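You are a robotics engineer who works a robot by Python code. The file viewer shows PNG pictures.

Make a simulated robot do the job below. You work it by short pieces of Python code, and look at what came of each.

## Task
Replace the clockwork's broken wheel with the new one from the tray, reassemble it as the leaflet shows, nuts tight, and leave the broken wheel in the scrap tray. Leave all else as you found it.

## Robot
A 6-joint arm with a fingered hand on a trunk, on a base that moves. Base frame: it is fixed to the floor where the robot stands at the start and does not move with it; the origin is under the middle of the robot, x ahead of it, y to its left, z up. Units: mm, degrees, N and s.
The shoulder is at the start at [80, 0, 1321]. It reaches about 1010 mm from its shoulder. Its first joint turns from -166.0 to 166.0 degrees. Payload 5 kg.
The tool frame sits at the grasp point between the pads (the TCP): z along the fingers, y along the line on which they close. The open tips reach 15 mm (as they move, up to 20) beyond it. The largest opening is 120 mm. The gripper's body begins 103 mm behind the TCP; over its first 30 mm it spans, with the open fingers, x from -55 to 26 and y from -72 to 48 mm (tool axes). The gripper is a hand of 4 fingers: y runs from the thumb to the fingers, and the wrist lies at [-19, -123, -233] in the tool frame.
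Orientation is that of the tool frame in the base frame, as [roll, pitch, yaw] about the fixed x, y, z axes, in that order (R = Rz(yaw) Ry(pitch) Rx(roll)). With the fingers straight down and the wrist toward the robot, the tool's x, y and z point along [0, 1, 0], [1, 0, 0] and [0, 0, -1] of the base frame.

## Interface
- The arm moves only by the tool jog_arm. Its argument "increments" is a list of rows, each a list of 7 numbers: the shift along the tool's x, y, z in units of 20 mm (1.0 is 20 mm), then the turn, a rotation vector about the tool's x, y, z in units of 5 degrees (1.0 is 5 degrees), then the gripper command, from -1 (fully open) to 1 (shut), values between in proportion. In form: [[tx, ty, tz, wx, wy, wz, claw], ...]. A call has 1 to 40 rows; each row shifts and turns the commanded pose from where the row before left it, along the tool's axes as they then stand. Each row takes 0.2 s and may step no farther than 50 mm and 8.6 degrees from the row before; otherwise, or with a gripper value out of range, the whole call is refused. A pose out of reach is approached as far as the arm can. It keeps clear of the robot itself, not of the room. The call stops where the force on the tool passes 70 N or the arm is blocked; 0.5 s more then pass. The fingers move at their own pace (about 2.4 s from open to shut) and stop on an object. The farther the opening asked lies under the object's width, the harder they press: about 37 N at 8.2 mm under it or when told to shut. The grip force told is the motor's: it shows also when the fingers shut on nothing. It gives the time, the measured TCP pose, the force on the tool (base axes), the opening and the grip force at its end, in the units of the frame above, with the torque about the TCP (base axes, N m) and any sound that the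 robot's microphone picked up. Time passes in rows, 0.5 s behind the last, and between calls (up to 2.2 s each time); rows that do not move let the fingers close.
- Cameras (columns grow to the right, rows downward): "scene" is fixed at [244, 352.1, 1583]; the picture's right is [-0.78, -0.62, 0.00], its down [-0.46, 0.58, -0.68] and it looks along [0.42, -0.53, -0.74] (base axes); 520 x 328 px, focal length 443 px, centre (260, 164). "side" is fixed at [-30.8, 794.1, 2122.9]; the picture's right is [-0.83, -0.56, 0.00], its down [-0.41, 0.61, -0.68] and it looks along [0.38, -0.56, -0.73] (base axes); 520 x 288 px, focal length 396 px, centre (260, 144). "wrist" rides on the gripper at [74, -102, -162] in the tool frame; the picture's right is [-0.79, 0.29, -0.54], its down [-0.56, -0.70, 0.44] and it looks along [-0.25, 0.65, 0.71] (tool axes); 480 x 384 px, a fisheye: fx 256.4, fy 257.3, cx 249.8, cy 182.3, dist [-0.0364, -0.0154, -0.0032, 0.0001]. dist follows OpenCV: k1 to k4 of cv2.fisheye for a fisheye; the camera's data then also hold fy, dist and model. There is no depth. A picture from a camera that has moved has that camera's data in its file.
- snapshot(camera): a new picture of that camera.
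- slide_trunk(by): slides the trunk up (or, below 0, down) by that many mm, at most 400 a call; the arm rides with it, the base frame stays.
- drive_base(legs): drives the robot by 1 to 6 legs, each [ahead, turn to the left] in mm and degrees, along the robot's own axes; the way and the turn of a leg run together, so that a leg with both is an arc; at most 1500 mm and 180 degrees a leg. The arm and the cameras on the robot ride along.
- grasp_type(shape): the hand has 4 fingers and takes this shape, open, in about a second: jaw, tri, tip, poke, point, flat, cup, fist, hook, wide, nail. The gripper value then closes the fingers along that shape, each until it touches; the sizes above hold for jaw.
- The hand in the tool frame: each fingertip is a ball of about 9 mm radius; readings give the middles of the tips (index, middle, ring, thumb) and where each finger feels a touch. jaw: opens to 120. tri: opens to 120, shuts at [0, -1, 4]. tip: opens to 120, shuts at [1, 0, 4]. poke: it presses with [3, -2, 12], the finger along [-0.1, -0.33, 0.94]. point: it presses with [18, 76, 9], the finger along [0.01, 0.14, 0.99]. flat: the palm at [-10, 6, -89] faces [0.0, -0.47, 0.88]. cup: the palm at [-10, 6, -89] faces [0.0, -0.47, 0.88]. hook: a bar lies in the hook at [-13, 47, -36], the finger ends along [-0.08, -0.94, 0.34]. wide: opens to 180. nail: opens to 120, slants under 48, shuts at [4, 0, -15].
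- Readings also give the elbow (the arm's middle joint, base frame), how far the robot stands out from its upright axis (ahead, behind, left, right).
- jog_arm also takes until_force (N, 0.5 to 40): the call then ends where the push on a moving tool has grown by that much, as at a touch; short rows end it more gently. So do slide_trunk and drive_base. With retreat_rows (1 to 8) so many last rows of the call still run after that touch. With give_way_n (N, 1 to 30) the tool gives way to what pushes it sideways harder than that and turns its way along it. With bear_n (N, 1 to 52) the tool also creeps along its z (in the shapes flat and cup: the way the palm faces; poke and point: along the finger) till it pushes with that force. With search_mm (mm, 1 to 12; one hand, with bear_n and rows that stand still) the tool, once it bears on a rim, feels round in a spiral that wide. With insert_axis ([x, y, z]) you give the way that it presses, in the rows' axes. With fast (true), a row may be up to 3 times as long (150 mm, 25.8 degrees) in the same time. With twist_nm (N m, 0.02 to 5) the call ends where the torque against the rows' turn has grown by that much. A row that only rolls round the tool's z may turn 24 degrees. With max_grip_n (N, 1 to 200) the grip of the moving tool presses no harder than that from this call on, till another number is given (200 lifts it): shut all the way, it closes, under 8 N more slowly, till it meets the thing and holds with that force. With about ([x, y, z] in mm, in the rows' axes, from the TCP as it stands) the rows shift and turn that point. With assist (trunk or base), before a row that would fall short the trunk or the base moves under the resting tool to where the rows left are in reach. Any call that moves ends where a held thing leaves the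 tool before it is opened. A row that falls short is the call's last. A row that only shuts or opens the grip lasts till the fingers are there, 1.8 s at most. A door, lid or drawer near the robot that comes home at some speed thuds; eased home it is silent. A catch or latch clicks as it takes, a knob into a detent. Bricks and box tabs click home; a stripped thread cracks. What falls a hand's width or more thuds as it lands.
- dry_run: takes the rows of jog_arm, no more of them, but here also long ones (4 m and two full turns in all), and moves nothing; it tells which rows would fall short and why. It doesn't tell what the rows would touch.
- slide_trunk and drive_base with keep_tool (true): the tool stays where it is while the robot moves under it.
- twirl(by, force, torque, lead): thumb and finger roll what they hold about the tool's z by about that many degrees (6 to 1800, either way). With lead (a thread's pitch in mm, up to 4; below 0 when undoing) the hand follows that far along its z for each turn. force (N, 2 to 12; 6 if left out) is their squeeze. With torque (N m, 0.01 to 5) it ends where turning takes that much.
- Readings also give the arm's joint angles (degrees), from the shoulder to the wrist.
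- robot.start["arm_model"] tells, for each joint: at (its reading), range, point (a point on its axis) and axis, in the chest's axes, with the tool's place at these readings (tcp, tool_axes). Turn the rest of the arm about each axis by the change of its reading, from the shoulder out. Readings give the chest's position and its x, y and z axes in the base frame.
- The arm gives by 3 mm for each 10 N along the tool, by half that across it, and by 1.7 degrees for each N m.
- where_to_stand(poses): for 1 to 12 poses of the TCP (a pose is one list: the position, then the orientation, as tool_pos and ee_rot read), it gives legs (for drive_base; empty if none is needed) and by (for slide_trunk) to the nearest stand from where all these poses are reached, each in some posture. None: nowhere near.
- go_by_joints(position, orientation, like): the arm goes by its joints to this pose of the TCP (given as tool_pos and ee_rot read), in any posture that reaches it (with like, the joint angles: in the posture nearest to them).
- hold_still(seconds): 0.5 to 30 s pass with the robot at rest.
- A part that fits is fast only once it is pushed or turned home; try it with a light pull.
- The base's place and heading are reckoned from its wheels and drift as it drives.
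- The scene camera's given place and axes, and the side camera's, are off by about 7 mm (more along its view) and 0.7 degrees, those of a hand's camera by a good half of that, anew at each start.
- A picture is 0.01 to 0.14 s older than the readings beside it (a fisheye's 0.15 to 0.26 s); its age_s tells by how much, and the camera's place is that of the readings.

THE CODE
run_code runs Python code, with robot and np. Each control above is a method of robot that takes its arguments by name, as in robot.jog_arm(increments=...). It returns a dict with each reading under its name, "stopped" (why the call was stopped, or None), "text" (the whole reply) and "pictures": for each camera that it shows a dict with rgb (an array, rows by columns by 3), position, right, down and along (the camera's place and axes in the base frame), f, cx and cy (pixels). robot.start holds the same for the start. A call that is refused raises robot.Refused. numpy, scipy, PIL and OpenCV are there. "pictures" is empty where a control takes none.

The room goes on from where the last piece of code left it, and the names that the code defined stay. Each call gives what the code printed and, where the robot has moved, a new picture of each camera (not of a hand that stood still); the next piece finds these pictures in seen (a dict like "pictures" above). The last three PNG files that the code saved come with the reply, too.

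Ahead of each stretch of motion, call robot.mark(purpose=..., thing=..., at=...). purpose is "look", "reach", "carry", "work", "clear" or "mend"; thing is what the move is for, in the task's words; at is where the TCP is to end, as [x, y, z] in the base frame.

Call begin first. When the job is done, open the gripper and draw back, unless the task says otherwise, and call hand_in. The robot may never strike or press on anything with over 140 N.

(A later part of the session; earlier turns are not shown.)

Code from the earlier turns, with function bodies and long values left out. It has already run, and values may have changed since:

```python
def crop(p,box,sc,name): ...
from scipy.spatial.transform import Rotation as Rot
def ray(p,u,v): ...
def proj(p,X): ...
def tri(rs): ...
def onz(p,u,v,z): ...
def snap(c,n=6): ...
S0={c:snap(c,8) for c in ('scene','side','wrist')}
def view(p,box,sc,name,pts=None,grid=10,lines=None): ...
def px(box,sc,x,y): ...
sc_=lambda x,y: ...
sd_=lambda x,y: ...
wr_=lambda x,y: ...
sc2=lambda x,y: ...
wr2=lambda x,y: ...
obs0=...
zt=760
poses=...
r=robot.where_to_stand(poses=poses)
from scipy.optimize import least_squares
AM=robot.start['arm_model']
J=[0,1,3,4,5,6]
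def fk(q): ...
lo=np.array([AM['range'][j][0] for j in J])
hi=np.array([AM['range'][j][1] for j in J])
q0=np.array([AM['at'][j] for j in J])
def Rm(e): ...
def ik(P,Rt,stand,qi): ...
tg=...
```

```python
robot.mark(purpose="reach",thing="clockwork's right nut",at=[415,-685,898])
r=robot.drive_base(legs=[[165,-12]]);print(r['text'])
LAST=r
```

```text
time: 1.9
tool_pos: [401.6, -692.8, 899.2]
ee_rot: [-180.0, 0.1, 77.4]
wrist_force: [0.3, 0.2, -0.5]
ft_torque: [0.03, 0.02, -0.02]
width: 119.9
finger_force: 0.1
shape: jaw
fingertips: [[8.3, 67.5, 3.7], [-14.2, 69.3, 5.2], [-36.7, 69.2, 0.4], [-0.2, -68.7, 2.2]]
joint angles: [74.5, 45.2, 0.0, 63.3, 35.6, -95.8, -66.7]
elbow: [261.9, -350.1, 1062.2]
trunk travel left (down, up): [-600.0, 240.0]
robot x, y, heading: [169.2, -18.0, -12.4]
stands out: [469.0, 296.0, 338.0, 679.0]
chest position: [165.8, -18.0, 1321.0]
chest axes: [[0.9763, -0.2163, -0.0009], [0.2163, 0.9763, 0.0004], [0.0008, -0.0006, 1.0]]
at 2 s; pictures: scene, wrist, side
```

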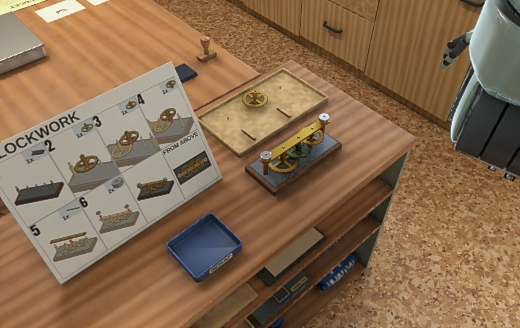

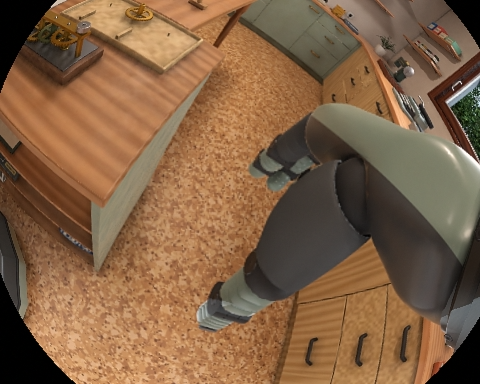

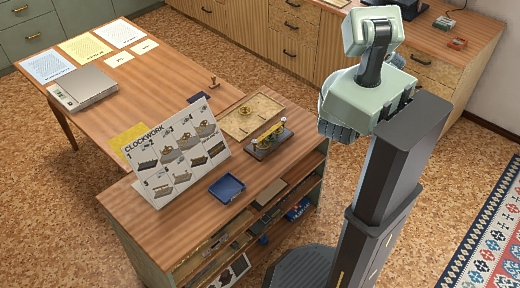

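```python
LOG={}
def rd():
    r=robot.snapshot(camera='wrist'); return r
def keep(name,n=5):
    robot.snapshot(camera='wrist');robot.snapshot(camera='wrist')
    p=snap('wrist',n); p['tool']=np.array(LAST['tool_pos']);p['rot']=np.array(LAST['ee_rot']);p['tips']=LAST.get('fingertips');LOG[name]=p; return p
r=robot.snapshot(camera='wrist');print(r.keys(), r['text'])
keep('w1')
def cl(w): return float(np.clip(1-w/60.,-1,1))
YAW=80.3
def rows_to(way,w,rot=None,step=35.,start=None,ease=True,w0=None):
    """way: list of base-frame points; smooth rows through them"""
    p=np.array(LAST['tool_pos'] if start is None else start[0],float);R=Rm(LAST['ee_rot'] if start is None else start[1])
    Rt=R if rot is None else Rm(rot)
    pts=[p]+[np.array(x,float) for x in way]
    seg=[np.linalg.norm(b-a) for a,b in zip(pts[:-1],pts[1:])];L=sum(seg);cs=np.r_[0,np.cumsum(seg)]
    rv=Rot.from_matrix(R.T@Rt).as_rotvec();ang=np.degrees(np.linalg.norm(rv))
    n=int(max(1,np.ceil(L/step),np.ceil(ang/6)))
    if ease and n>=3:
        n+=2; wt=np.ones(n);wt[0]=wt[-1]=.35;wt[1]=wt[-2]=.75
    else: wt=np.ones(n)
    f=np.cumsum(wt)/wt.sum();rows=[];pc=p;Rc=R
    for i,s in enumerate(f):
        pn=np.array([np.interp(s*L,cs,[q[k] for q in pts]) for k in range(3)]) if L>0 else p
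        Rn=R@Rot.from_rotvec(rv*s).as_matrix()
        rows.append(list(Rc.T@(pn-pc)/20)+list(np.degrees(Rot.from_matrix(Rc.T@Rn).as_rotvec())/5)+[cl(w)])
        pc,Rc=pn,Rn
    return [[float(x) for x in r] for r in rows]
def show(r):
    global LAST
    LAST=r
    skip=('elbow','trunk','robot x','stands','chest','shape')
    print(' | '.join(l for l in r['text'].split('\n') if not l.startswith(skip)))
    return r
def jog(rows,**k): return show(robot.jog_arm(increments=rows,**k))
def go(way,w,rot=None,step=35.,ease=True,**k):
    if np.ndim(way)==1: way=[way]
    return jog(rows_to(way,w,rot,step,ease=ease),**k)
DOWN=[180,0,YAW]
robot.mark(purpose="reach",thing="clockwork's right nut",at=[600,-440,915])
show(robot.grasp_type(shape='tip'))
go([600,-440,915],60,DOWN)
keep('w2');view(LOG['w2'],(0,0,480,384),3,'a.png',grid=20)
```

```text
dict_keys(['stopped', 'text', 'taken', 'pictures']) taken
time: 2.8 | tool_pos: [401.0, -692.3, 899.6] | ee_rot: [179.9, 0.1, 77.4] | wrist_force: [-0.6, 1.1, -0.2] | ft_torque: [-0.01, -0.01, -0.01] | width: 116.1 | finger_force: 0.0 | fingertips: [[1.1, 63.1, 5.4], [-12.8, -4.2, -53.9], [-33.4, -8.4, -60.4], [0.2, -69.8, 1.7]] | joint angles: [74.6, 45.2, 0.0, 63.3, 35.6, -95.8, -66.7]
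time: 5.7 | tool_pos: [599.7, -441.5, 915.9] | ee_rot: [-179.8, 0.1, 80.2] | wrist_force: [0.7, 0.4, -0.1] | ft_torque: [-0.01, -0.02, -0.03] | width: 58.9 | finger_force: 0.0 | fingertips: [[0.3, 38.8, 5.5], [-12.6, -4.0, -54.8], [-33.2, -7.6, -64.8], [-0.5, -41.2, 3.9]] | joint angles: [47.7, 21.1, 0.0, 109.9, 28.3, -103.5, -36.9] | joints allow a turn about the tool's z of: [100.0, -30.0]
at 6 s; pictures: scene, wrist, side, a.png
```

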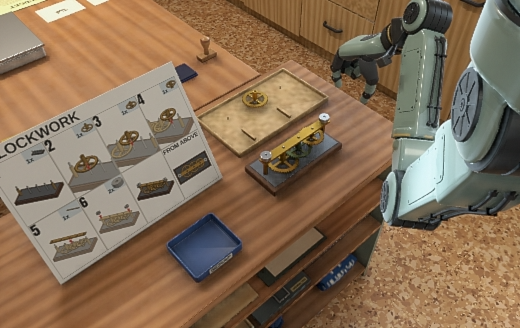

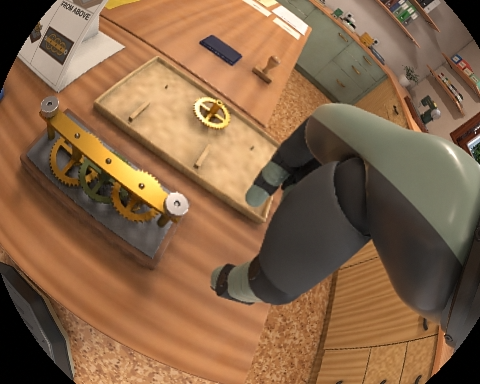

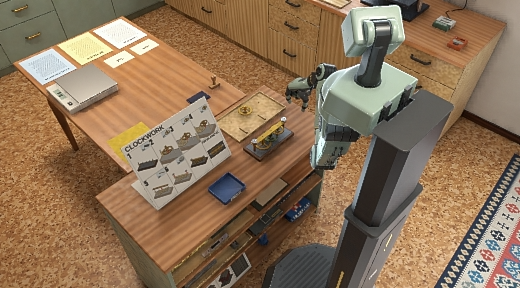

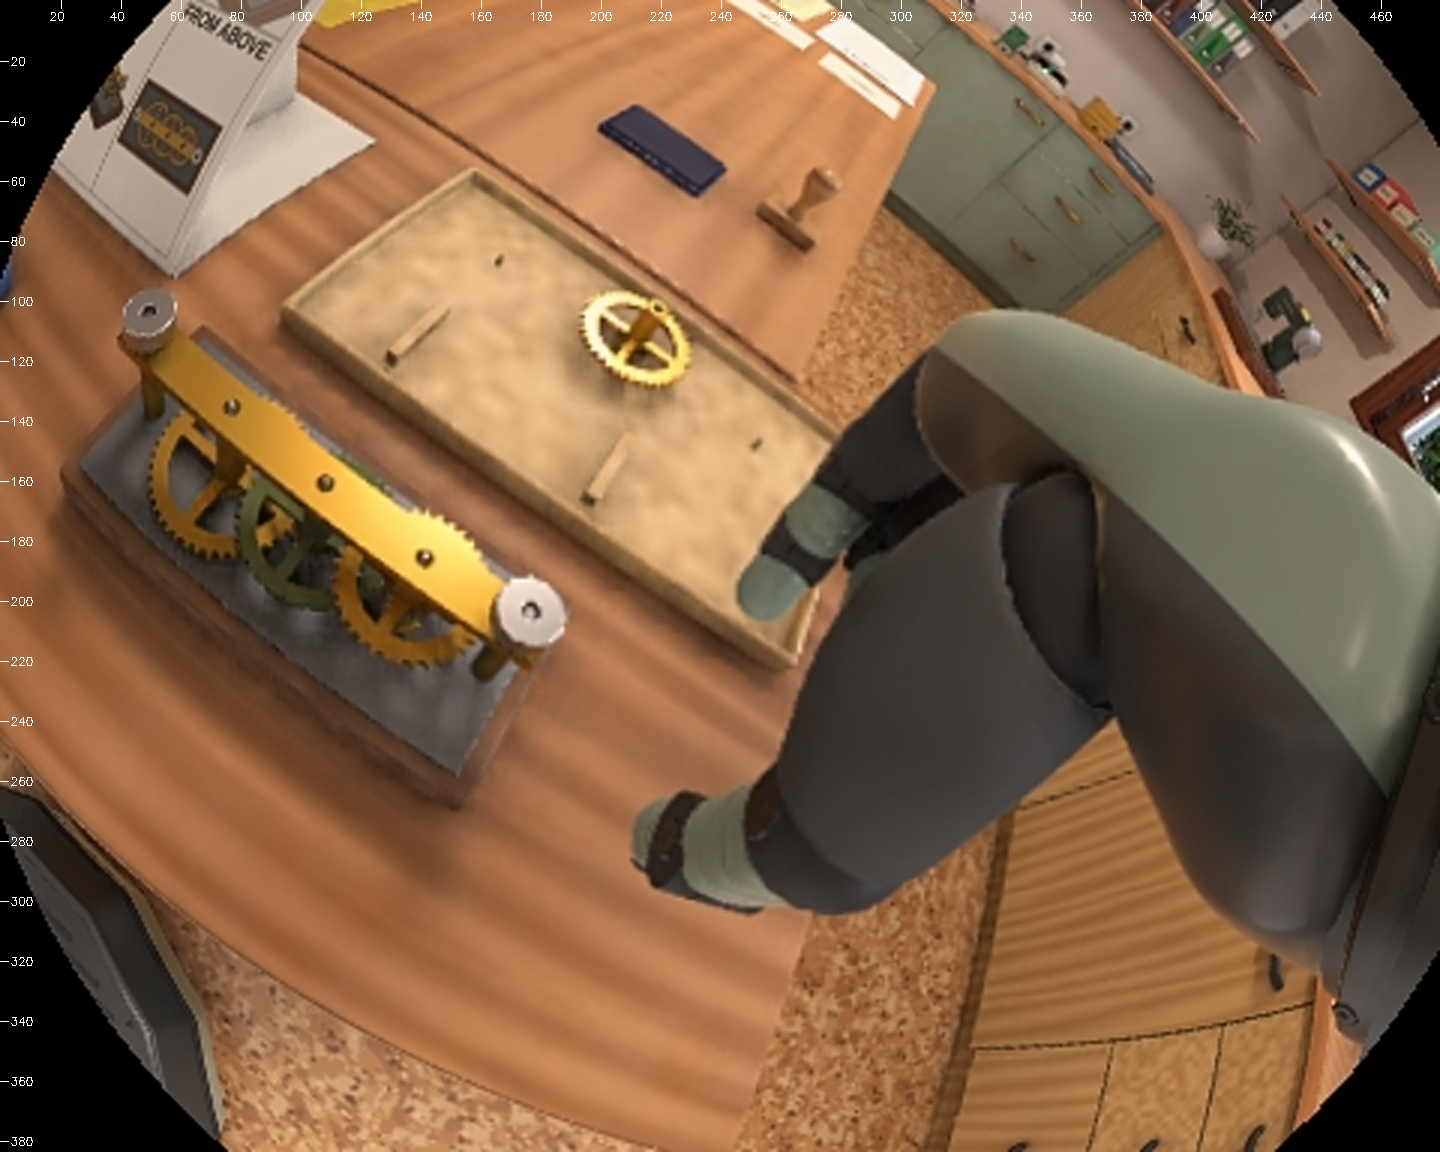

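```python
view(LOG['w2'],(15,85,200,275),7,'a.png')
view(LOG['w2'],(85,45,285,230),6,'b.png')
view(LOG['w1'],(10,0,210,95),7,'c.png')
for k in LOG: print(k,LOG[k]['position'],LOG[k]['tool'],LOG[k]['rot'],LOG[k]['right'],LOG[k]['n'])
```

```text
w1 [ 319.6 -599.5 1060.3] [ 401.6 -692.8  899.2] [-1.80e+02  1.00e-01  7.74e+01] [ 0.1105 -0.834   0.5407] [1.1453648613453158, 1.354010561414883, 0.7406160254018409, 1.3606745652014696, 1.0398325425055304]
w2 [ 511.2 -350.5 1076.9] [ 599.7 -441.5  915.9] [-1.798e+02  1.000e-01  8.020e+01] [ 0.1521 -0.8257  0.5433] [3.264917628354482, 3.5431330643209384, 1.8335404201355716, 1.3509171395520487, 2.6456010233560643]
at 6 s; pictures: a.png, b.png, c.png
```

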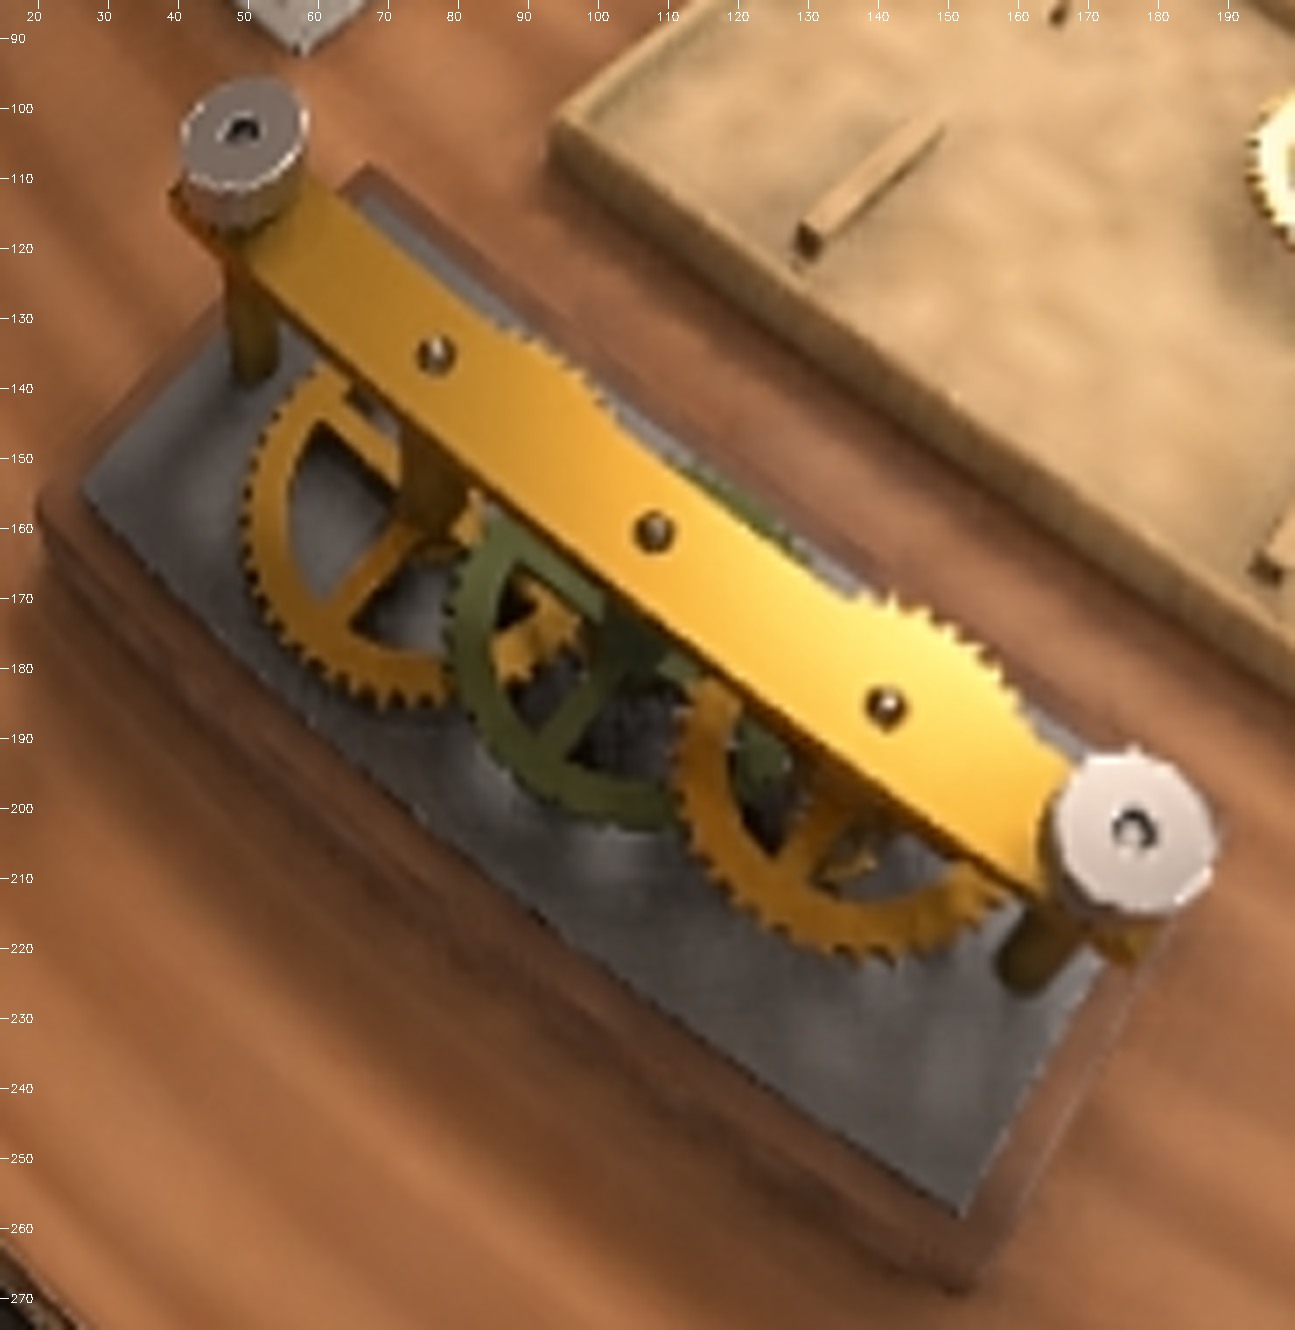

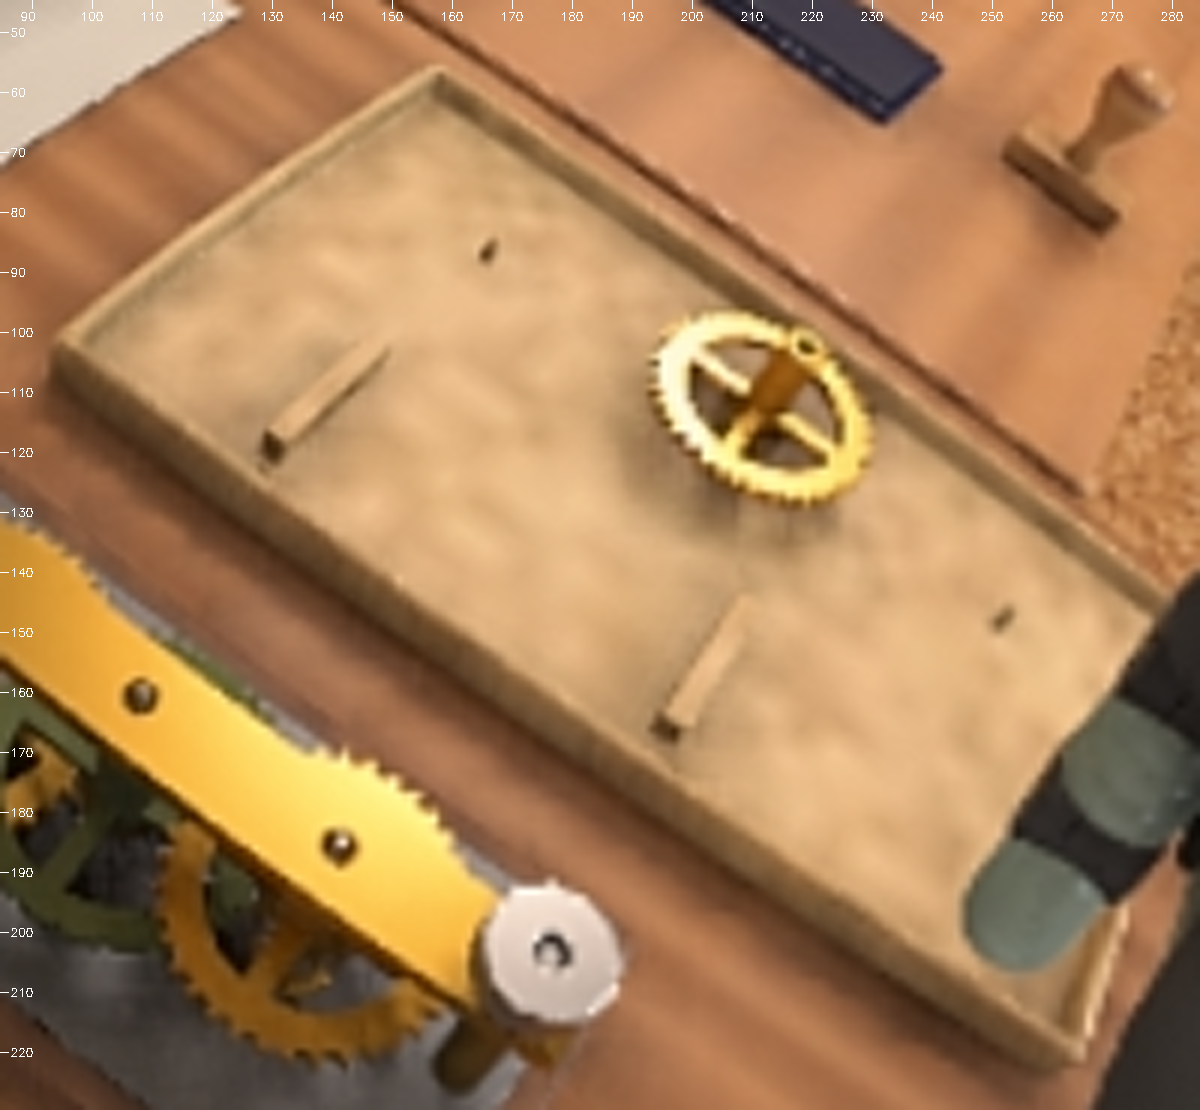

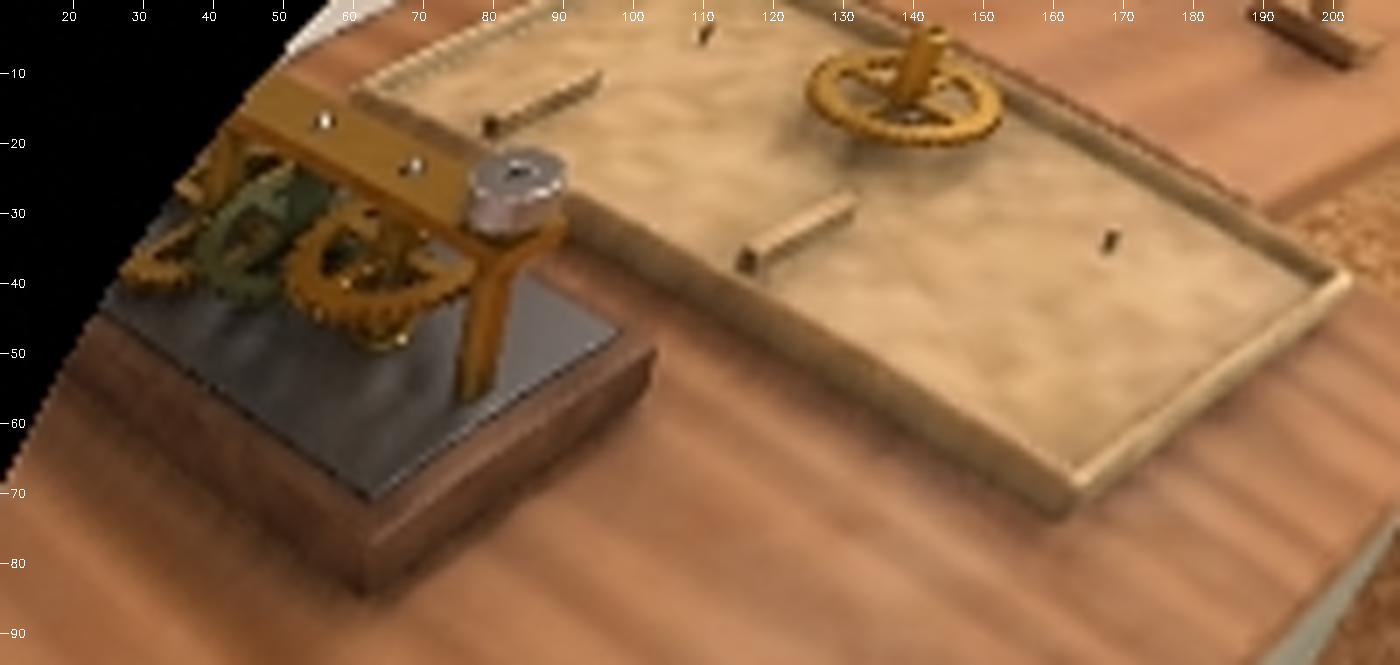

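```python
V={'scene':S0['scene'],'side':S0['side'],'w0':S0['wrist']}
V['w0']['tool']=np.array(robot.start['tool_pos']);V['w0']['rot']=np.array(robot.start['ee_rot'])
OB={}
for k,o in obs0.items():
    for c,uv in o.items(): OB[(k,'w0' if c=='wrist' else c)]=uv
def add(v,box,sc,**pts):
    V[v]=LOG[v] if v in LOG else V[v]
    for k,xy in pts.items(): OB[(k,v)]=px(box,sc,*xy)
add('w2',(15,85),7,nutL=(244,132),nutR=(1134,830),a1=(436,356),a2=(654,532),a3=(885,707),plNL=(79,490),plNR=(963,1217))
add('w2',(85,45),6,new=(806,345),pinL=(488,252),pinR=(1003,619),trFL=(437,66),trNL=(52,345),trNR=(1083,1055),rL=(272,447),rR=(667,732))
add('w1',(10,0),7,nutR=(517,172),a2=(323,122),a3=(413,167),plNR=(372,500),plFR=(620,332),new=(934,34),pinL=(705,35),pinR=(1110,241),trFR=(1352,277),trNR=(1073,490),trNL=(352,93),rL=(490,127),rR=(747,261))
add('w0',(70,0),10,plFR=(1090,619),rL=(866,259),rR=(1241,551))
add('scene',(235,100),10,plFL=(146,657))
OB.pop(('plFL','scene'))
for k in [('botNL',c) for c in ('scene','side','w0')]+[('botNR',c) for c in ('scene','side','w0')]: pass
SAMEZ=[['a1','a2','a3'],['nutL','nutR'],['plNL','plNR','plFR'],['trFL','trFR','trNL','trNR'],['pinL','pinR'],['rL','rR'],['botNL','botNR']]
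SIG={'botNL':1.,'botNR':1.,'trFL':.7,'trFR':.7,'trNL':.7,'trNR':.7}
TIPOB=[]  # (view, tool-frame point, uv, sigma)
TIPOB.append(('w2',LOG['w2']['tips'][0],(255.2,196.3),1.5))
def camcorr(p,d,dv=None):
    C=np.array([p['right'],p['down'],p['along']]).T
    u,_,vt=np.linalg.svd(C);C=u@vt
    pos=np.array(p['position'],float)+C@d[:3];C2=C@Rot.from_rotvec(np.radians(d[3:6])).as_matrix()
    if dv is not None:
        Rv=Rot.from_rotvec(np.radians(dv[3:6])).as_matrix();t=p['tool']
        pos=t+Rv@(pos-t)+dv[:3];C2=Rv@C2
    q=dict(p);q['position']=pos;q['right'],q['down'],q['along']=C2.T;return q
PT={}
def BA(verbose=True):
    global CAM,MOUNT,DV
    names=sorted({k for k,v in OB});wv=[v for v in V if v not in('scene','side')]
    X0=[]
    for n in names:
        if n not in PT:
            rs=[ray(V[v],*uv) for (k,v),uv in OB.items() if k==n]
            PT[n]=tri(rs)[0] if len(rs)>1 else rs[0][0]+250*rs[0][1]
        X0.append(PT[n])
    x0=np.r_[np.zeros(18+6*len(wv)),np.ravel(X0)]
    byv={v:[(names.index(k),uv,k) for (k,vv),uv in OB.items() if vv==v] for v in V}
    def unpack(x):
        cams={'scene':camcorr(V['scene'],x[0:6]),'side':camcorr(V['side'],x[6:12])}
        for i,v in enumerate(wv): cams[v]=camcorr(V[v],x[12:18],x[18+6*i:24+6*i])
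        return cams,x[18+6*len(wv):].reshape(-1,3)
    def f(x,det=False):
        cams,X=unpack(x);res=[];D={}
        for v,l in byv.items():
            if not l: continue
            e=proj(cams[v],X[[i for i,_,_ in l]])-np.array([uv for _,uv,_ in l])
            res.append((e/np.array([SIG.get(k,.35) for _,_,k in l])[:,None]).ravel())
            if det: D[v]={k:e[j].round(1).tolist() for j,(_,_,k) in enumerate(l) if np.abs(e[j]).max()>.6}
        res.append(x[:12]/np.tile([7,7,12,.6,.6,.6],2));res.append(x[12:18]/np.array([3,3,4,.35,.35,.35]))
        for i,v in enumerate(wv): res.append(x[18+6*i:24+6*i]/np.array([4,4,.5,.1,.1,.4] if v=='w0' else [.4,.4,.4,.08,.08,.08]))
        for g in SAMEZ:
            z=np.array([X[names.index(n),2] for n in g if n in names])
            if len(z)>1: res.append((z-z.mean())/.15)
        for v,t,uv,sg in TIPOB:
            e=proj(camcorr(V[v],x[12:18]),V[v]['tool']+Rm(V[v]['rot'])@np.array(t))[0]-uv
            res.append(e/sg)
            if det: D['tip'+v]=e.round(1)
        res+=EXTRA(dict(zip(names,X)),x)
        return D if det else np.concatenate(res)
    r=least_squares(f,x0,loss='soft_l1',f_scale=2.)
    CAM,X=unpack(r.x);MOUNT=r.x[12:18];DV={v:r.x[18+6*i:24+6*i] for i,v in enumerate(wv)}
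    sd=np.sqrt(np.diag(np.linalg.pinv(r.jac.T@r.jac)))
    for n,x_,s_ in zip(names,X,sd[18+6*len(wv):].reshape(-1,3)):
        PT[n]=x_
        if verbose: print(n,x_.round(1),s_.round(1))
    if verbose:
        print('mount',MOUNT.round(2),sd[12:18].round(2),'cost',round(r.cost,1),len(r.fun)-len(r.x));print({v:d.round(2).tolist() for v,d in DV.items()});print(f(r.x,True))
def EXTRA(X,x): return []
BA()
```

```text
a1 [ 657.1 -255.4  832.8] [2.6 2.1 3.2]
a2 [ 648.4 -305.3  832.8] [2.6 2.  3.2]
a3 [ 640.2 -351.5  832.8] [2.6 2.  3.2]
botNL [ 617.  -171.1  760.3] [3.3 2.9 3.7]
botNR [ 576.6 -404.3  760.3] [3.2 2.6 3.7]
new [ 861.9 -401.7  806.7] [3.2 2.2 3.5]
nutL [ 666.7 -200.5  846.4] [2.7 2.1 3.2]
nutR [ 632.8 -392.6  846.4] [2.6 2.  3.2]
pinL [ 877.1 -303.2  766.8] [3.3 2.2 3.5]
pinR [ 846.4 -499.5  766.8] [3.2 2.3 3.5]
plFR [ 676.  -412.   780.4] [3.  2.2 3.3]
plNL [ 623.4 -180.8  780.4] [2.7 2.1 3.3]
plNR [ 585.6 -397.3  780.4] [2.6 2.1 3.3]
rL [ 767.3 -285.7  768.4] [3.  2.2 3.4]
rR [ 745.9 -413.6  768.4] [2.9 2.2 3.4]
trFL [ 943.4 -247.2  770.9] [4.  2.6 3.6]
trFR [ 892.8 -575.8  770.9] [3.8 2.7 3.6]
trNL [ 760.6 -216.2  770.9] [3.3 2.6 3.6]
trNR [ 709.4 -547.4  770.9] [3.  2.4 3.6]
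mount [ 3.87  3.34 -1.06  0.23 -0.16 -0.23] [1.47 1.41 3.8  0.17 0.18 0.13] cost 21.0 111
{'w0': [-2.99, -1.51, 0.04, -0.01, -0.01, -0.2], 'w2': [0.15, -0.02, -0.12, 0.0, 0.07, -0.02], 'w1': [-0.11, 0.06, 0.09, 0.01, -0.07, 0.06]}
{'scene': {'trFL': [-0.7, 0.1]}, 'side': {}, 'w0': {'trFL': [0.7, 0.2], 'trNR': [0.3, -1.1]}, 'w2': {'trFL': [-0.4, 0.9], 'trNR': [-0.7, 0.6]}, 'w1': {'trNR': [0.9, -0.5]}, 'tipw2': array([1. , 0.8])}
at 6 s; pictures: none, as the robot has not moved
```

```python
YAW=80.0;DOWN=[180,0,YAW]
robot.mark(purpose="reach",thing="clockwork's right nut",at=[633,-392.6,846])
go([[628,-400,895],[633.2,-392.7,872]],46,DOWN,step=25)
keep('w3');SC=snap('scene',4)
p=camcorr(LOG['w3'],MOUNT)
tips=lambda r:np.array(r['tool_pos'])+np.array(r['fingertips'])@Rm(r['ee_rot']).T
view(p,(170,170,320,310),8,'a.png',pts=np.r_[proj(p,[PT['nutR'],PT['a3']]),proj(p,tips(LAST)[[0,3]])])
view(p,(50,60,290,300),5,'b.png',pts=proj(p,list(PT.values())))
q=dict(CAM['scene']);q['rgb']=SC['rgb']
view(q,(280,60,380,150),10,'c.png',pts=proj(q,tips(LAST)[[0,3]]))
```

```text
time: 7.3 | tool_pos: [633.3, -390.9, 871.6] | ee_rot: [179.9, -0.3, 80.3] | wrist_force: [0.4, 0.6, 0.2] | ft_torque: [-0.01, 0.01, 0.0] | width: 42.7 | finger_force: 0.0 | fingertips: [[-0.2, 31.6, 5.4], [-11.0, -3.7, -56.5], [-32.4, -8.8, -65.9], [-0.4, -32.9, 3.7]] | joint angles: [40.8, 15.1, 0.0, 110.3, 24.9, -96.2, -34.2] | joints allow a turn about the tool's z of: [110.0, -50.0]
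at 7 s; pictures: scene, wrist, side, a.png, b.png, c.png
```

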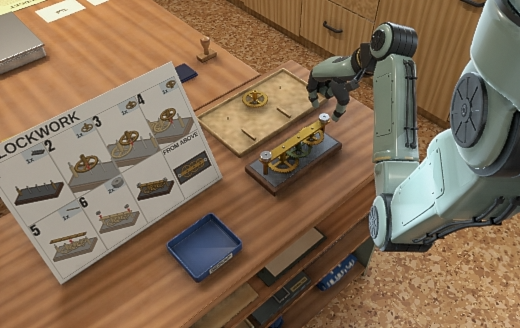

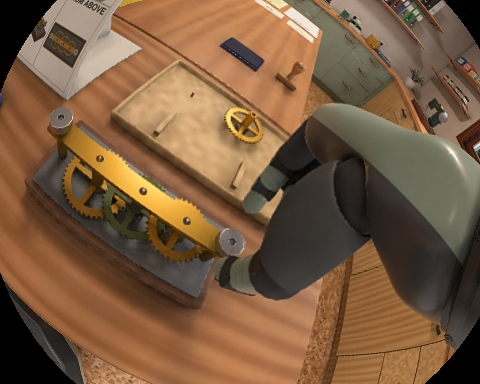

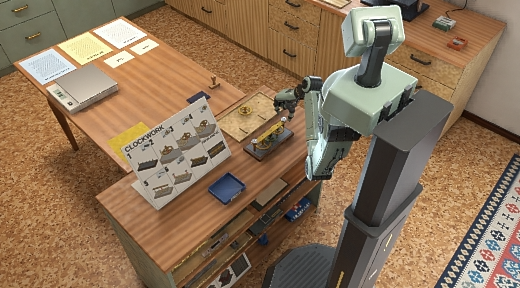

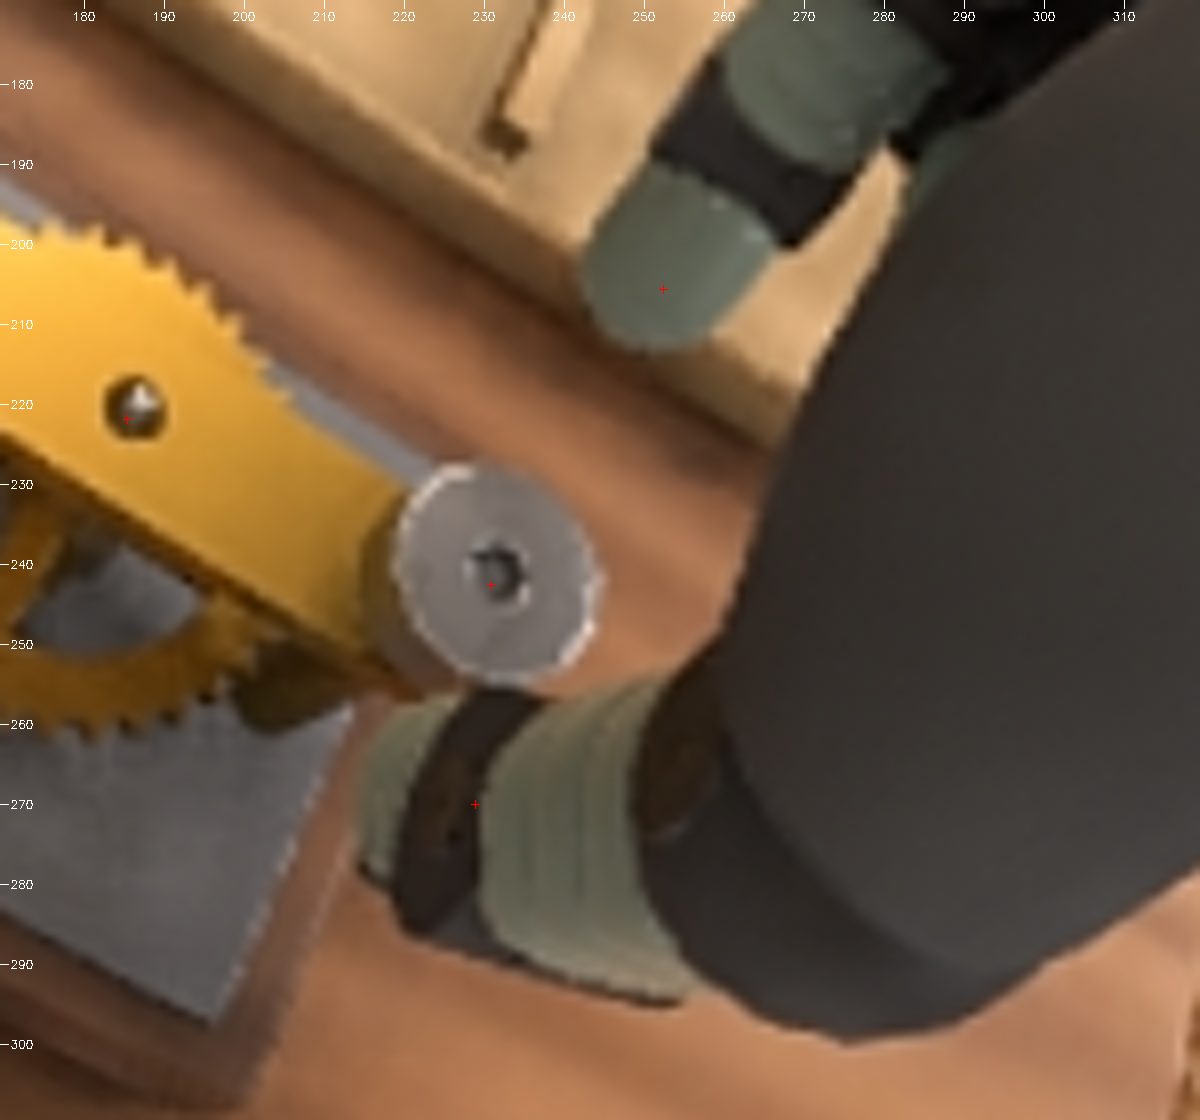

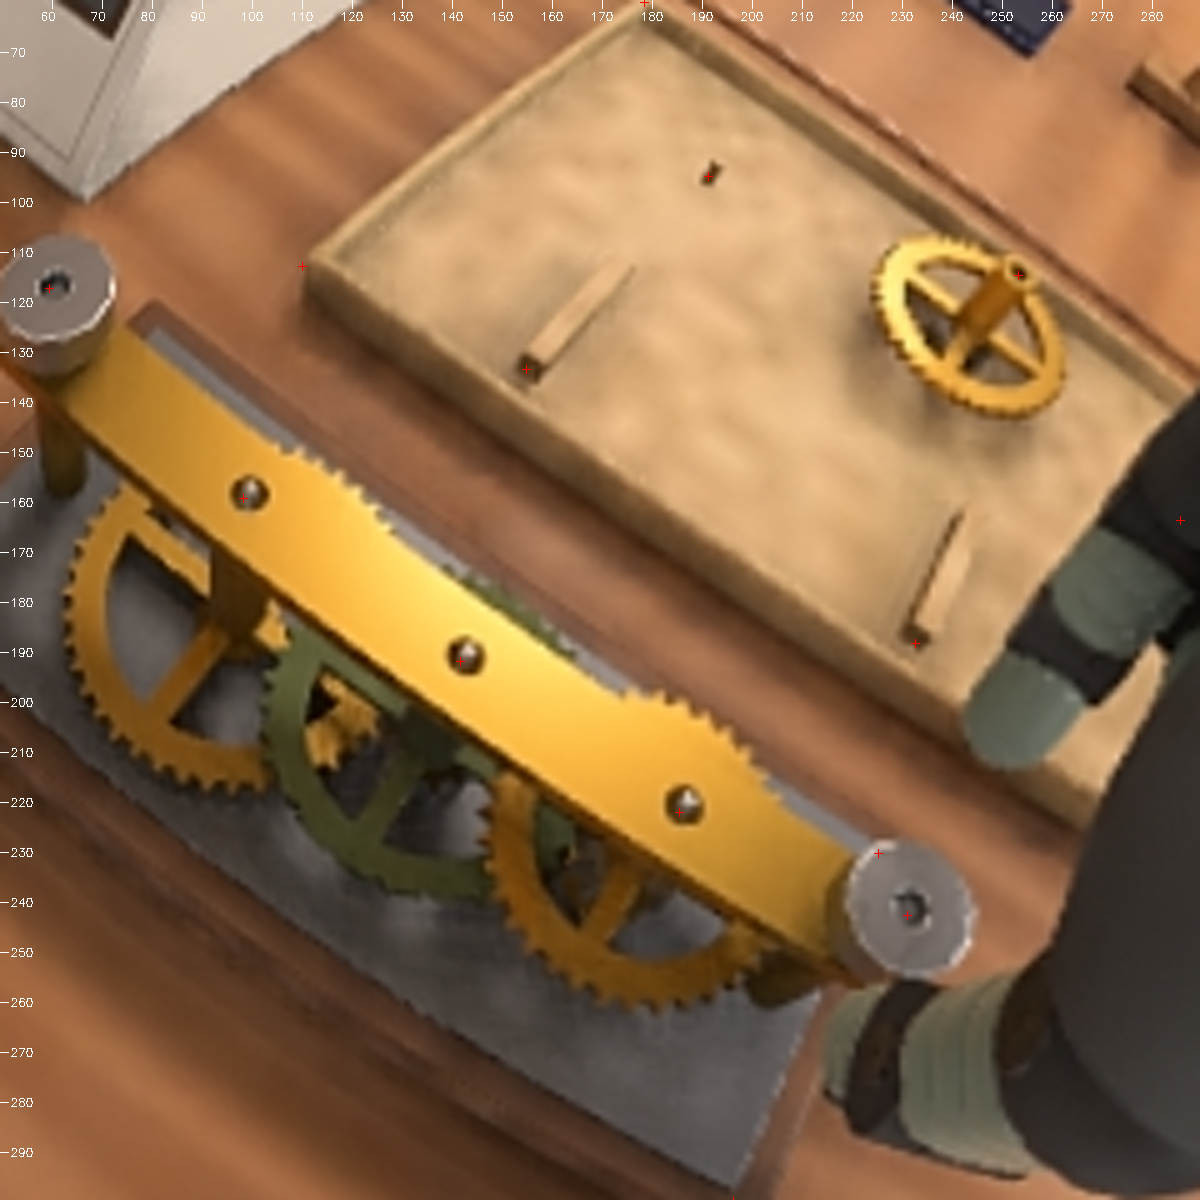

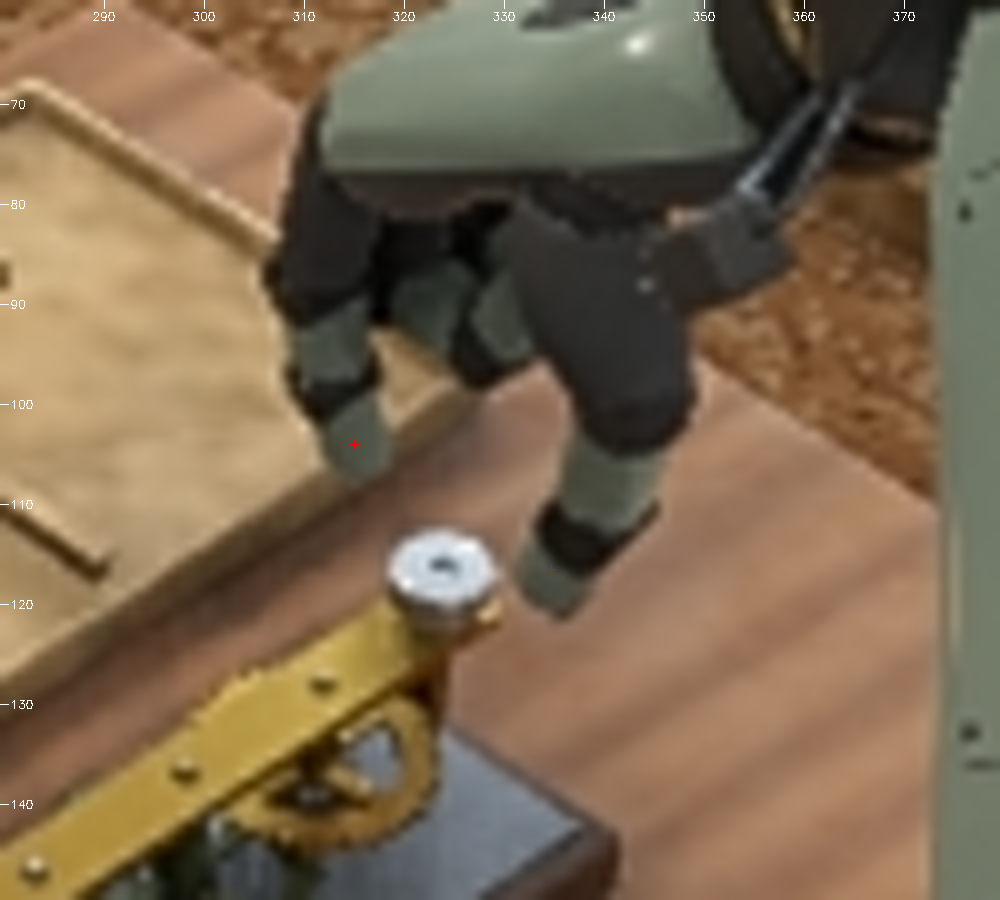

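```python
add('w3',(50,60),5,nutL=(55,286),nutR=(910,908),a1=(250,493),a2=(466,655),a3=(684,805),new=(1018,272),pinL=(711,173),rL=(529,369),rR=(915,636),plNR=(734,1190),trNL=(304,262))
TIPOB.append(('w3',LOG['w3']['tips'][0],px((170,170),8,655,277),1.5))
SCTIP=[(tips(LAST)[0],px((280,60),10,356,447)),(tips(LAST)[3],px((280,60),10,553,583))]
def EXTRA(X,x):
    c=camcorr(V['scene'],x[:6]);return [(proj(c,P)[0]-uv)/.6 for P,uv in SCTIP]
import inspect
src_ok=True
def BA(verbose=True,only=None):
    global CAM,MOUNT,DV
    names=sorted({k for k,v in OB});wv=[v for v in V if v not in('scene','side')]
    X0=[]
    for n in names:
        if n not in PT:
            rs=[ray(V[v],*uv) for (k,v),uv in OB.items() if k==n]
            PT[n]=tri(rs)[0] if len(rs)>1 else rs[0][0]+250*rs[0][1]
        X0.append(PT[n])
    x0=np.r_[np.zeros(18+6*len(wv)),np.ravel(X0)]
    byv={v:[(names.index(k),uv,k) for (k,vv),uv in OB.items() if vv==v] for v in V}
    def unpack(x):
        cams={'scene':camcorr(V['scene'],x[0:6]),'side':camcorr(V['side'],x[6:12])}
        for i,v in enumerate(wv): cams[v]=camcorr(V[v],x[12:18],x[18+6*i:24+6*i])
        return cams,x[18+6*len(wv):].reshape(-1,3)
    def f(x,det=False):
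        cams,X=unpack(x);res=[];D={}
        for v,l in byv.items():
            if not l: continue
            e=proj(cams[v],X[[i for i,_,_ in l]])-np.array([uv for _,uv,_ in l])
            res.append((e/np.array([SIG.get(k,.3) for _,_,k in l])[:,None]).ravel())
            if det:
                d={k:e[j].round(1).tolist() for j,(_,_,k) in enumerate(l) if np.abs(e[j]).max()>.7}
                if d: D[v]=d
        res.append(x[:12]/np.tile([7,7,12,.6,.6,.6],2));res.append(x[12:18]/np.array([3,3,4,.35,.35,.35]))
        for i,v in enumerate(wv): res.append(x[18+6*i:24+6*i]/np.array([4,4,.7,.15,.15,.4] if v=='w0' else [.5,.5,.5,.14,.14,.14]))
        for g in SAMEZ:
            z=np.array([X[names.index(n),2] for n in g if n in names])
            if len(z)>1: res.append((z-z.mean())/.15)
        for v,t,uv,sg in TIPOB:
            e=proj(camcorr(V[v],x[12:18]),V[v]['tool']+Rm(V[v]['rot'])@np.array(t))[0]-uv
            res.append(e/sg)
            if det: D['tip'+v]=e.round(1)
        res+=EXTRA(dict(zip(names,X)),x)
        return D if det else np.concatenate(res)
    r=least_squares(f,x0,loss='soft_l1',f_scale=2.)
    CAM,X=unpack(r.x);MOUNT=r.x[12:18];DV={v:r.x[18+6*i:24+6*i] for i,v in enumerate(wv)}
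    sd=np.sqrt(np.diag(np.linalg.pinv(r.jac.T@r.jac)))
    for n,x_,s_ in zip(names,X,sd[18+6*len(wv):].reshape(-1,3)):
        PT[n]=x_
        if verbose and (only is None or n in only): print(n,x_.round(1),s_.round(1))
    if verbose:
        print('mount',MOUNT.round(2),sd[12:18].round(2),'cost',round(r.cost,1),len(r.fun)-len(r.x));print({v:d.round(2).tolist() for v,d in list(DV.items())[-4:]});print(f(r.x,True))
BA()
def circ(c,r,z=None,n=48):
    a=np.linspace(0,2*np.pi,n);return np.stack([c[0]+r*np.cos(a),c[1]+r*np.sin(a),np.full(n,c[2] if z is None else z)],1)
p=CAM['w3'];zt=PT['nutR'][2]
view(p,(200,215,260,265),16,'a.png',lines=[proj(p,circ(PT['nutR'],13)),proj(p,circ(PT['nutR'],13,zt-14)),proj(p,circ(PT['nutR'],3))])
p=CAM['w0'];view(p,(150,25,190,70),20,'b.png',lines=[proj(p,circ(PT['nutR'],13)),proj(p,circ(PT['nutR'],13,zt-14))])
p=CAM['w3'];view(p,(35,95,95,165),14,'c.png',lines=[proj(p,circ(PT['nutL'],13)),proj(p,circ(PT['nutL'],13,zt-14))])
```

```text
a1 [ 658.4 -256.5  833. ] [1.6 1.7 2.2]
a2 [ 649.6 -306.3  833. ] [1.6 1.7 2.2]
a3 [ 641.3 -352.6  833.1] [1.5 1.7 2.2]
botNL [ 618.6 -172.3  760.4] [2.5 2.7 2.9]
botNR [ 577.7 -405.1  760.4] [2.4 2.4 2.9]
new [ 863.  -403.5  807.1] [2.1 1.8 2.5]
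nutL [ 668.  -201.7  846.7] [1.6 1.8 2.2]
nutR [ 633.7 -393.6  846.7] [1.5 1.7 2.2]
pinL [ 878.5 -305.2  767.3] [2.1 1.8 2.5]
pinR [ 847.4 -501.5  767.3] [2.1 1.9 2.5]
plFR [ 677.5 -413.1  780.3] [2.  1.8 2.3]
plNL [ 625.1 -181.9  780.3] [1.7 1.8 2.3]
plNR [ 586.9 -398.1  780.4] [1.6 1.7 2.3]
rL [ 768.2 -287.6  768.6] [1.9 1.8 2.4]
rR [ 747.3 -415.   768.6] [1.8 1.8 2.4]
trFL [ 944.9 -249.5  771.3] [3.  2.3 2.6]
trFR [ 894.  -578.1  771.3] [2.9 2.3 2.6]
trNL [ 762.1 -217.5  771.2] [2.2 2.  2.6]
trNR [ 710.1 -549.   771.2] [2.1 2.1 2.6]
mount [ 3.95  3.01 -1.67  0.08  0.06 -0.14] [1.03 1.09 2.86 0.16 0.17 0.13] cost 31.1 139
{'w0': [-2.89, -0.95, 0.08, -0.0, -0.01, -0.18], 'w2': [1.25, -0.11, -0.25, -0.02, 0.07, 0.0], 'w1': [-0.17, 0.02, 0.1, 0.04, -0.15, 0.13], 'w3': [-0.54, 0.08, 0.21, -0.01, 0.05, -0.06]}
{'w0': {'trNR': [0.3, -1.0]}, 'w2': {'trFL': [-0.4, 0.8], 'trNR': [-0.7, 0.5]}, 'w1': {'trNR': [0.9, -0.5]}, 'tipw2': array([-0. ,  0.4]), 'tipw3': array([0. , 1.2])}
at 7 s; pictures: a.png, b.png, c.png
```

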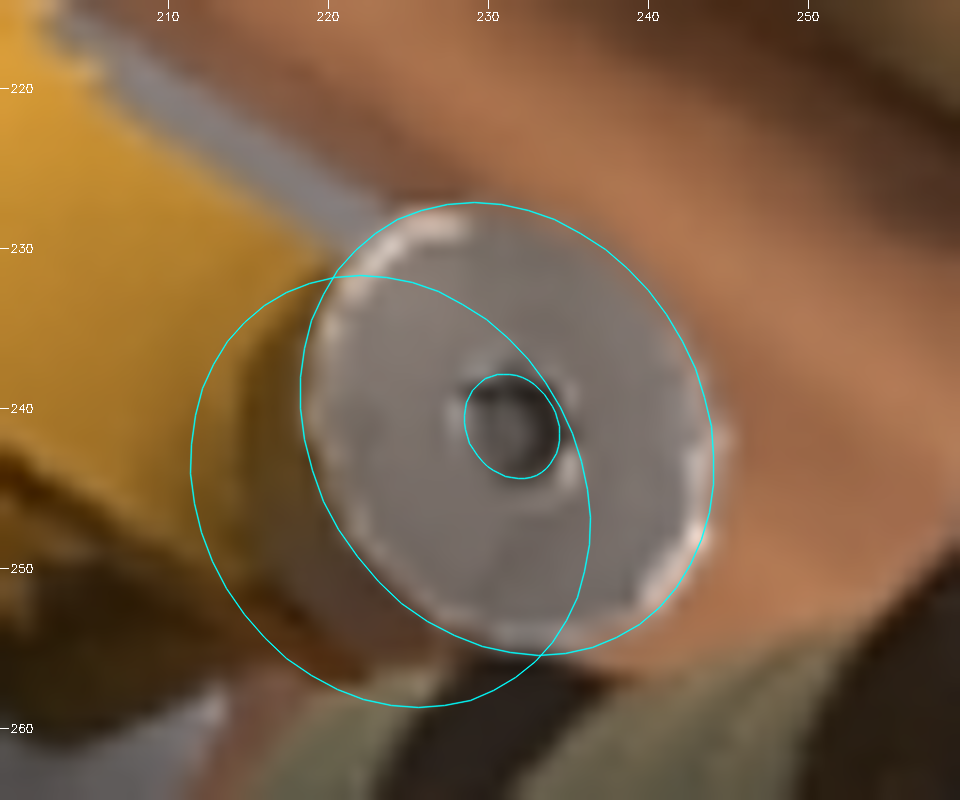

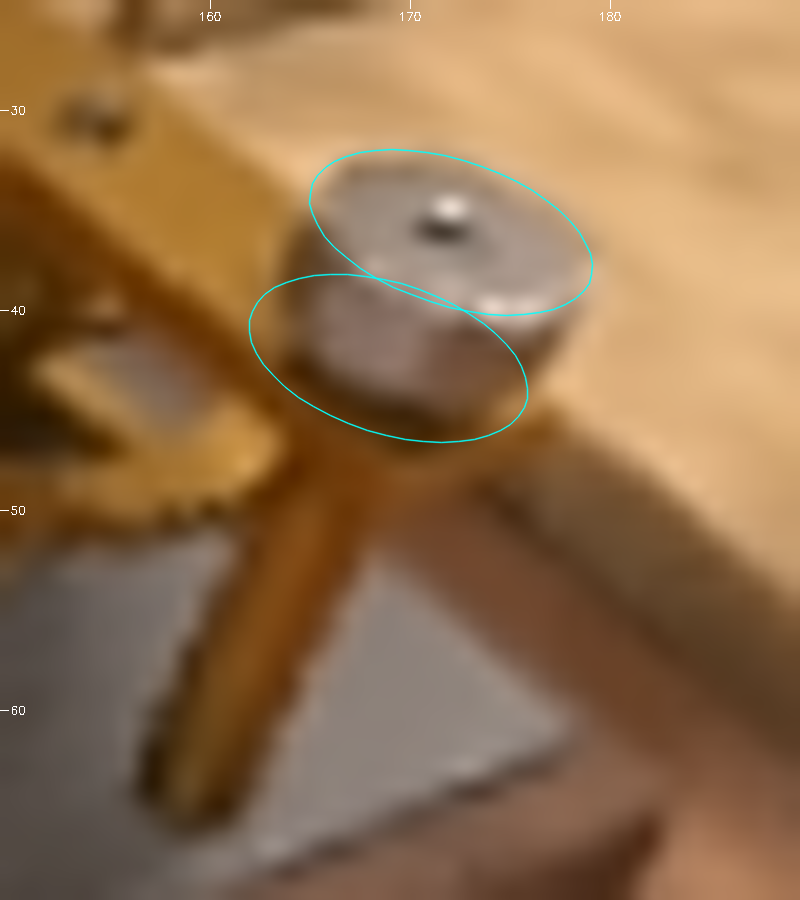

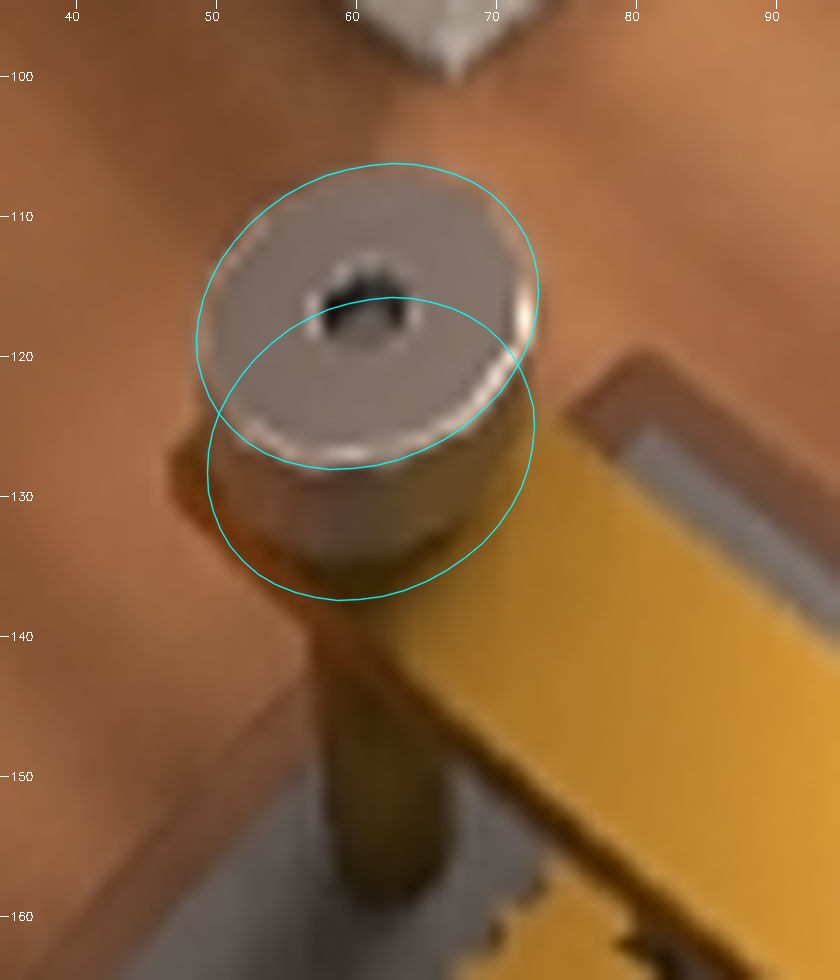

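```python
CMD=[np.array([633.2,-391.0,871.5]),np.array([179.85,-0.17,80.15])]
def mv(way,w,rot=None,step=35.,ease=True,tail=0,**k):
    """move the tracked commanded pose"""
    global CMD
    if np.ndim(way)==1: way=[way]
    rot=DOWN if rot is None else rot
    rows=rows_to(way,w,rot,step,start=CMD,ease=ease)+[[0,0,0,0,0,0,cl(w)]]*tail
    r=jog(rows,**k)
    if r['stopped'] is None and not any(x in k for x in('bear_n','give_way_n')): CMD=[np.array(way[-1],float),np.array(rot,float)]
    else: sync()
    print('   read-cmd',(np.array(r['tool_pos'])-CMD[0]).round(1),'stopped:',r['stopped'])
    return r
def sync():
    global CMD
    CMD=[np.array(LAST['tool_pos'],float),np.array(CMD[1])]
mv([633.7,-393.6,847],36,step=10)
keep('w4');p=camcorr(LOG['w4'],MOUNT)
view(p,(170,170,320,310),8,'a.png',pts=np.r_[proj(p,[PT['nutR'],PT['a3']]),proj(p,tips(LAST)[[0,3]])])
```

```text
time: 8.7 | tool_pos: [634.8, -394.7, 846.3] | ee_rot: [-179.9, -0.1, 79.9] | wrist_force: [-0.6, -1.2, -0.2] | ft_torque: [-0.01, 0.0, -0.02] | width: 34.2 | finger_force: 0.1 | fingertips: [[0.4, 26.3, 5.5], [-10.2, -4.5, -55.4], [-32.8, -7.6, -65.5], [0.4, -27.7, 4.2]] | joint angles: [40.8, 13.9, 0.0, 107.6, 24.4, -92.7, -35.7] | joints allow a turn about the tool's z of: [110.0, -50.0]
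   read-cmd [ 1.1 -1.1 -0.7] stopped: None
at 9 s; pictures: scene, wrist, side, a.png
```

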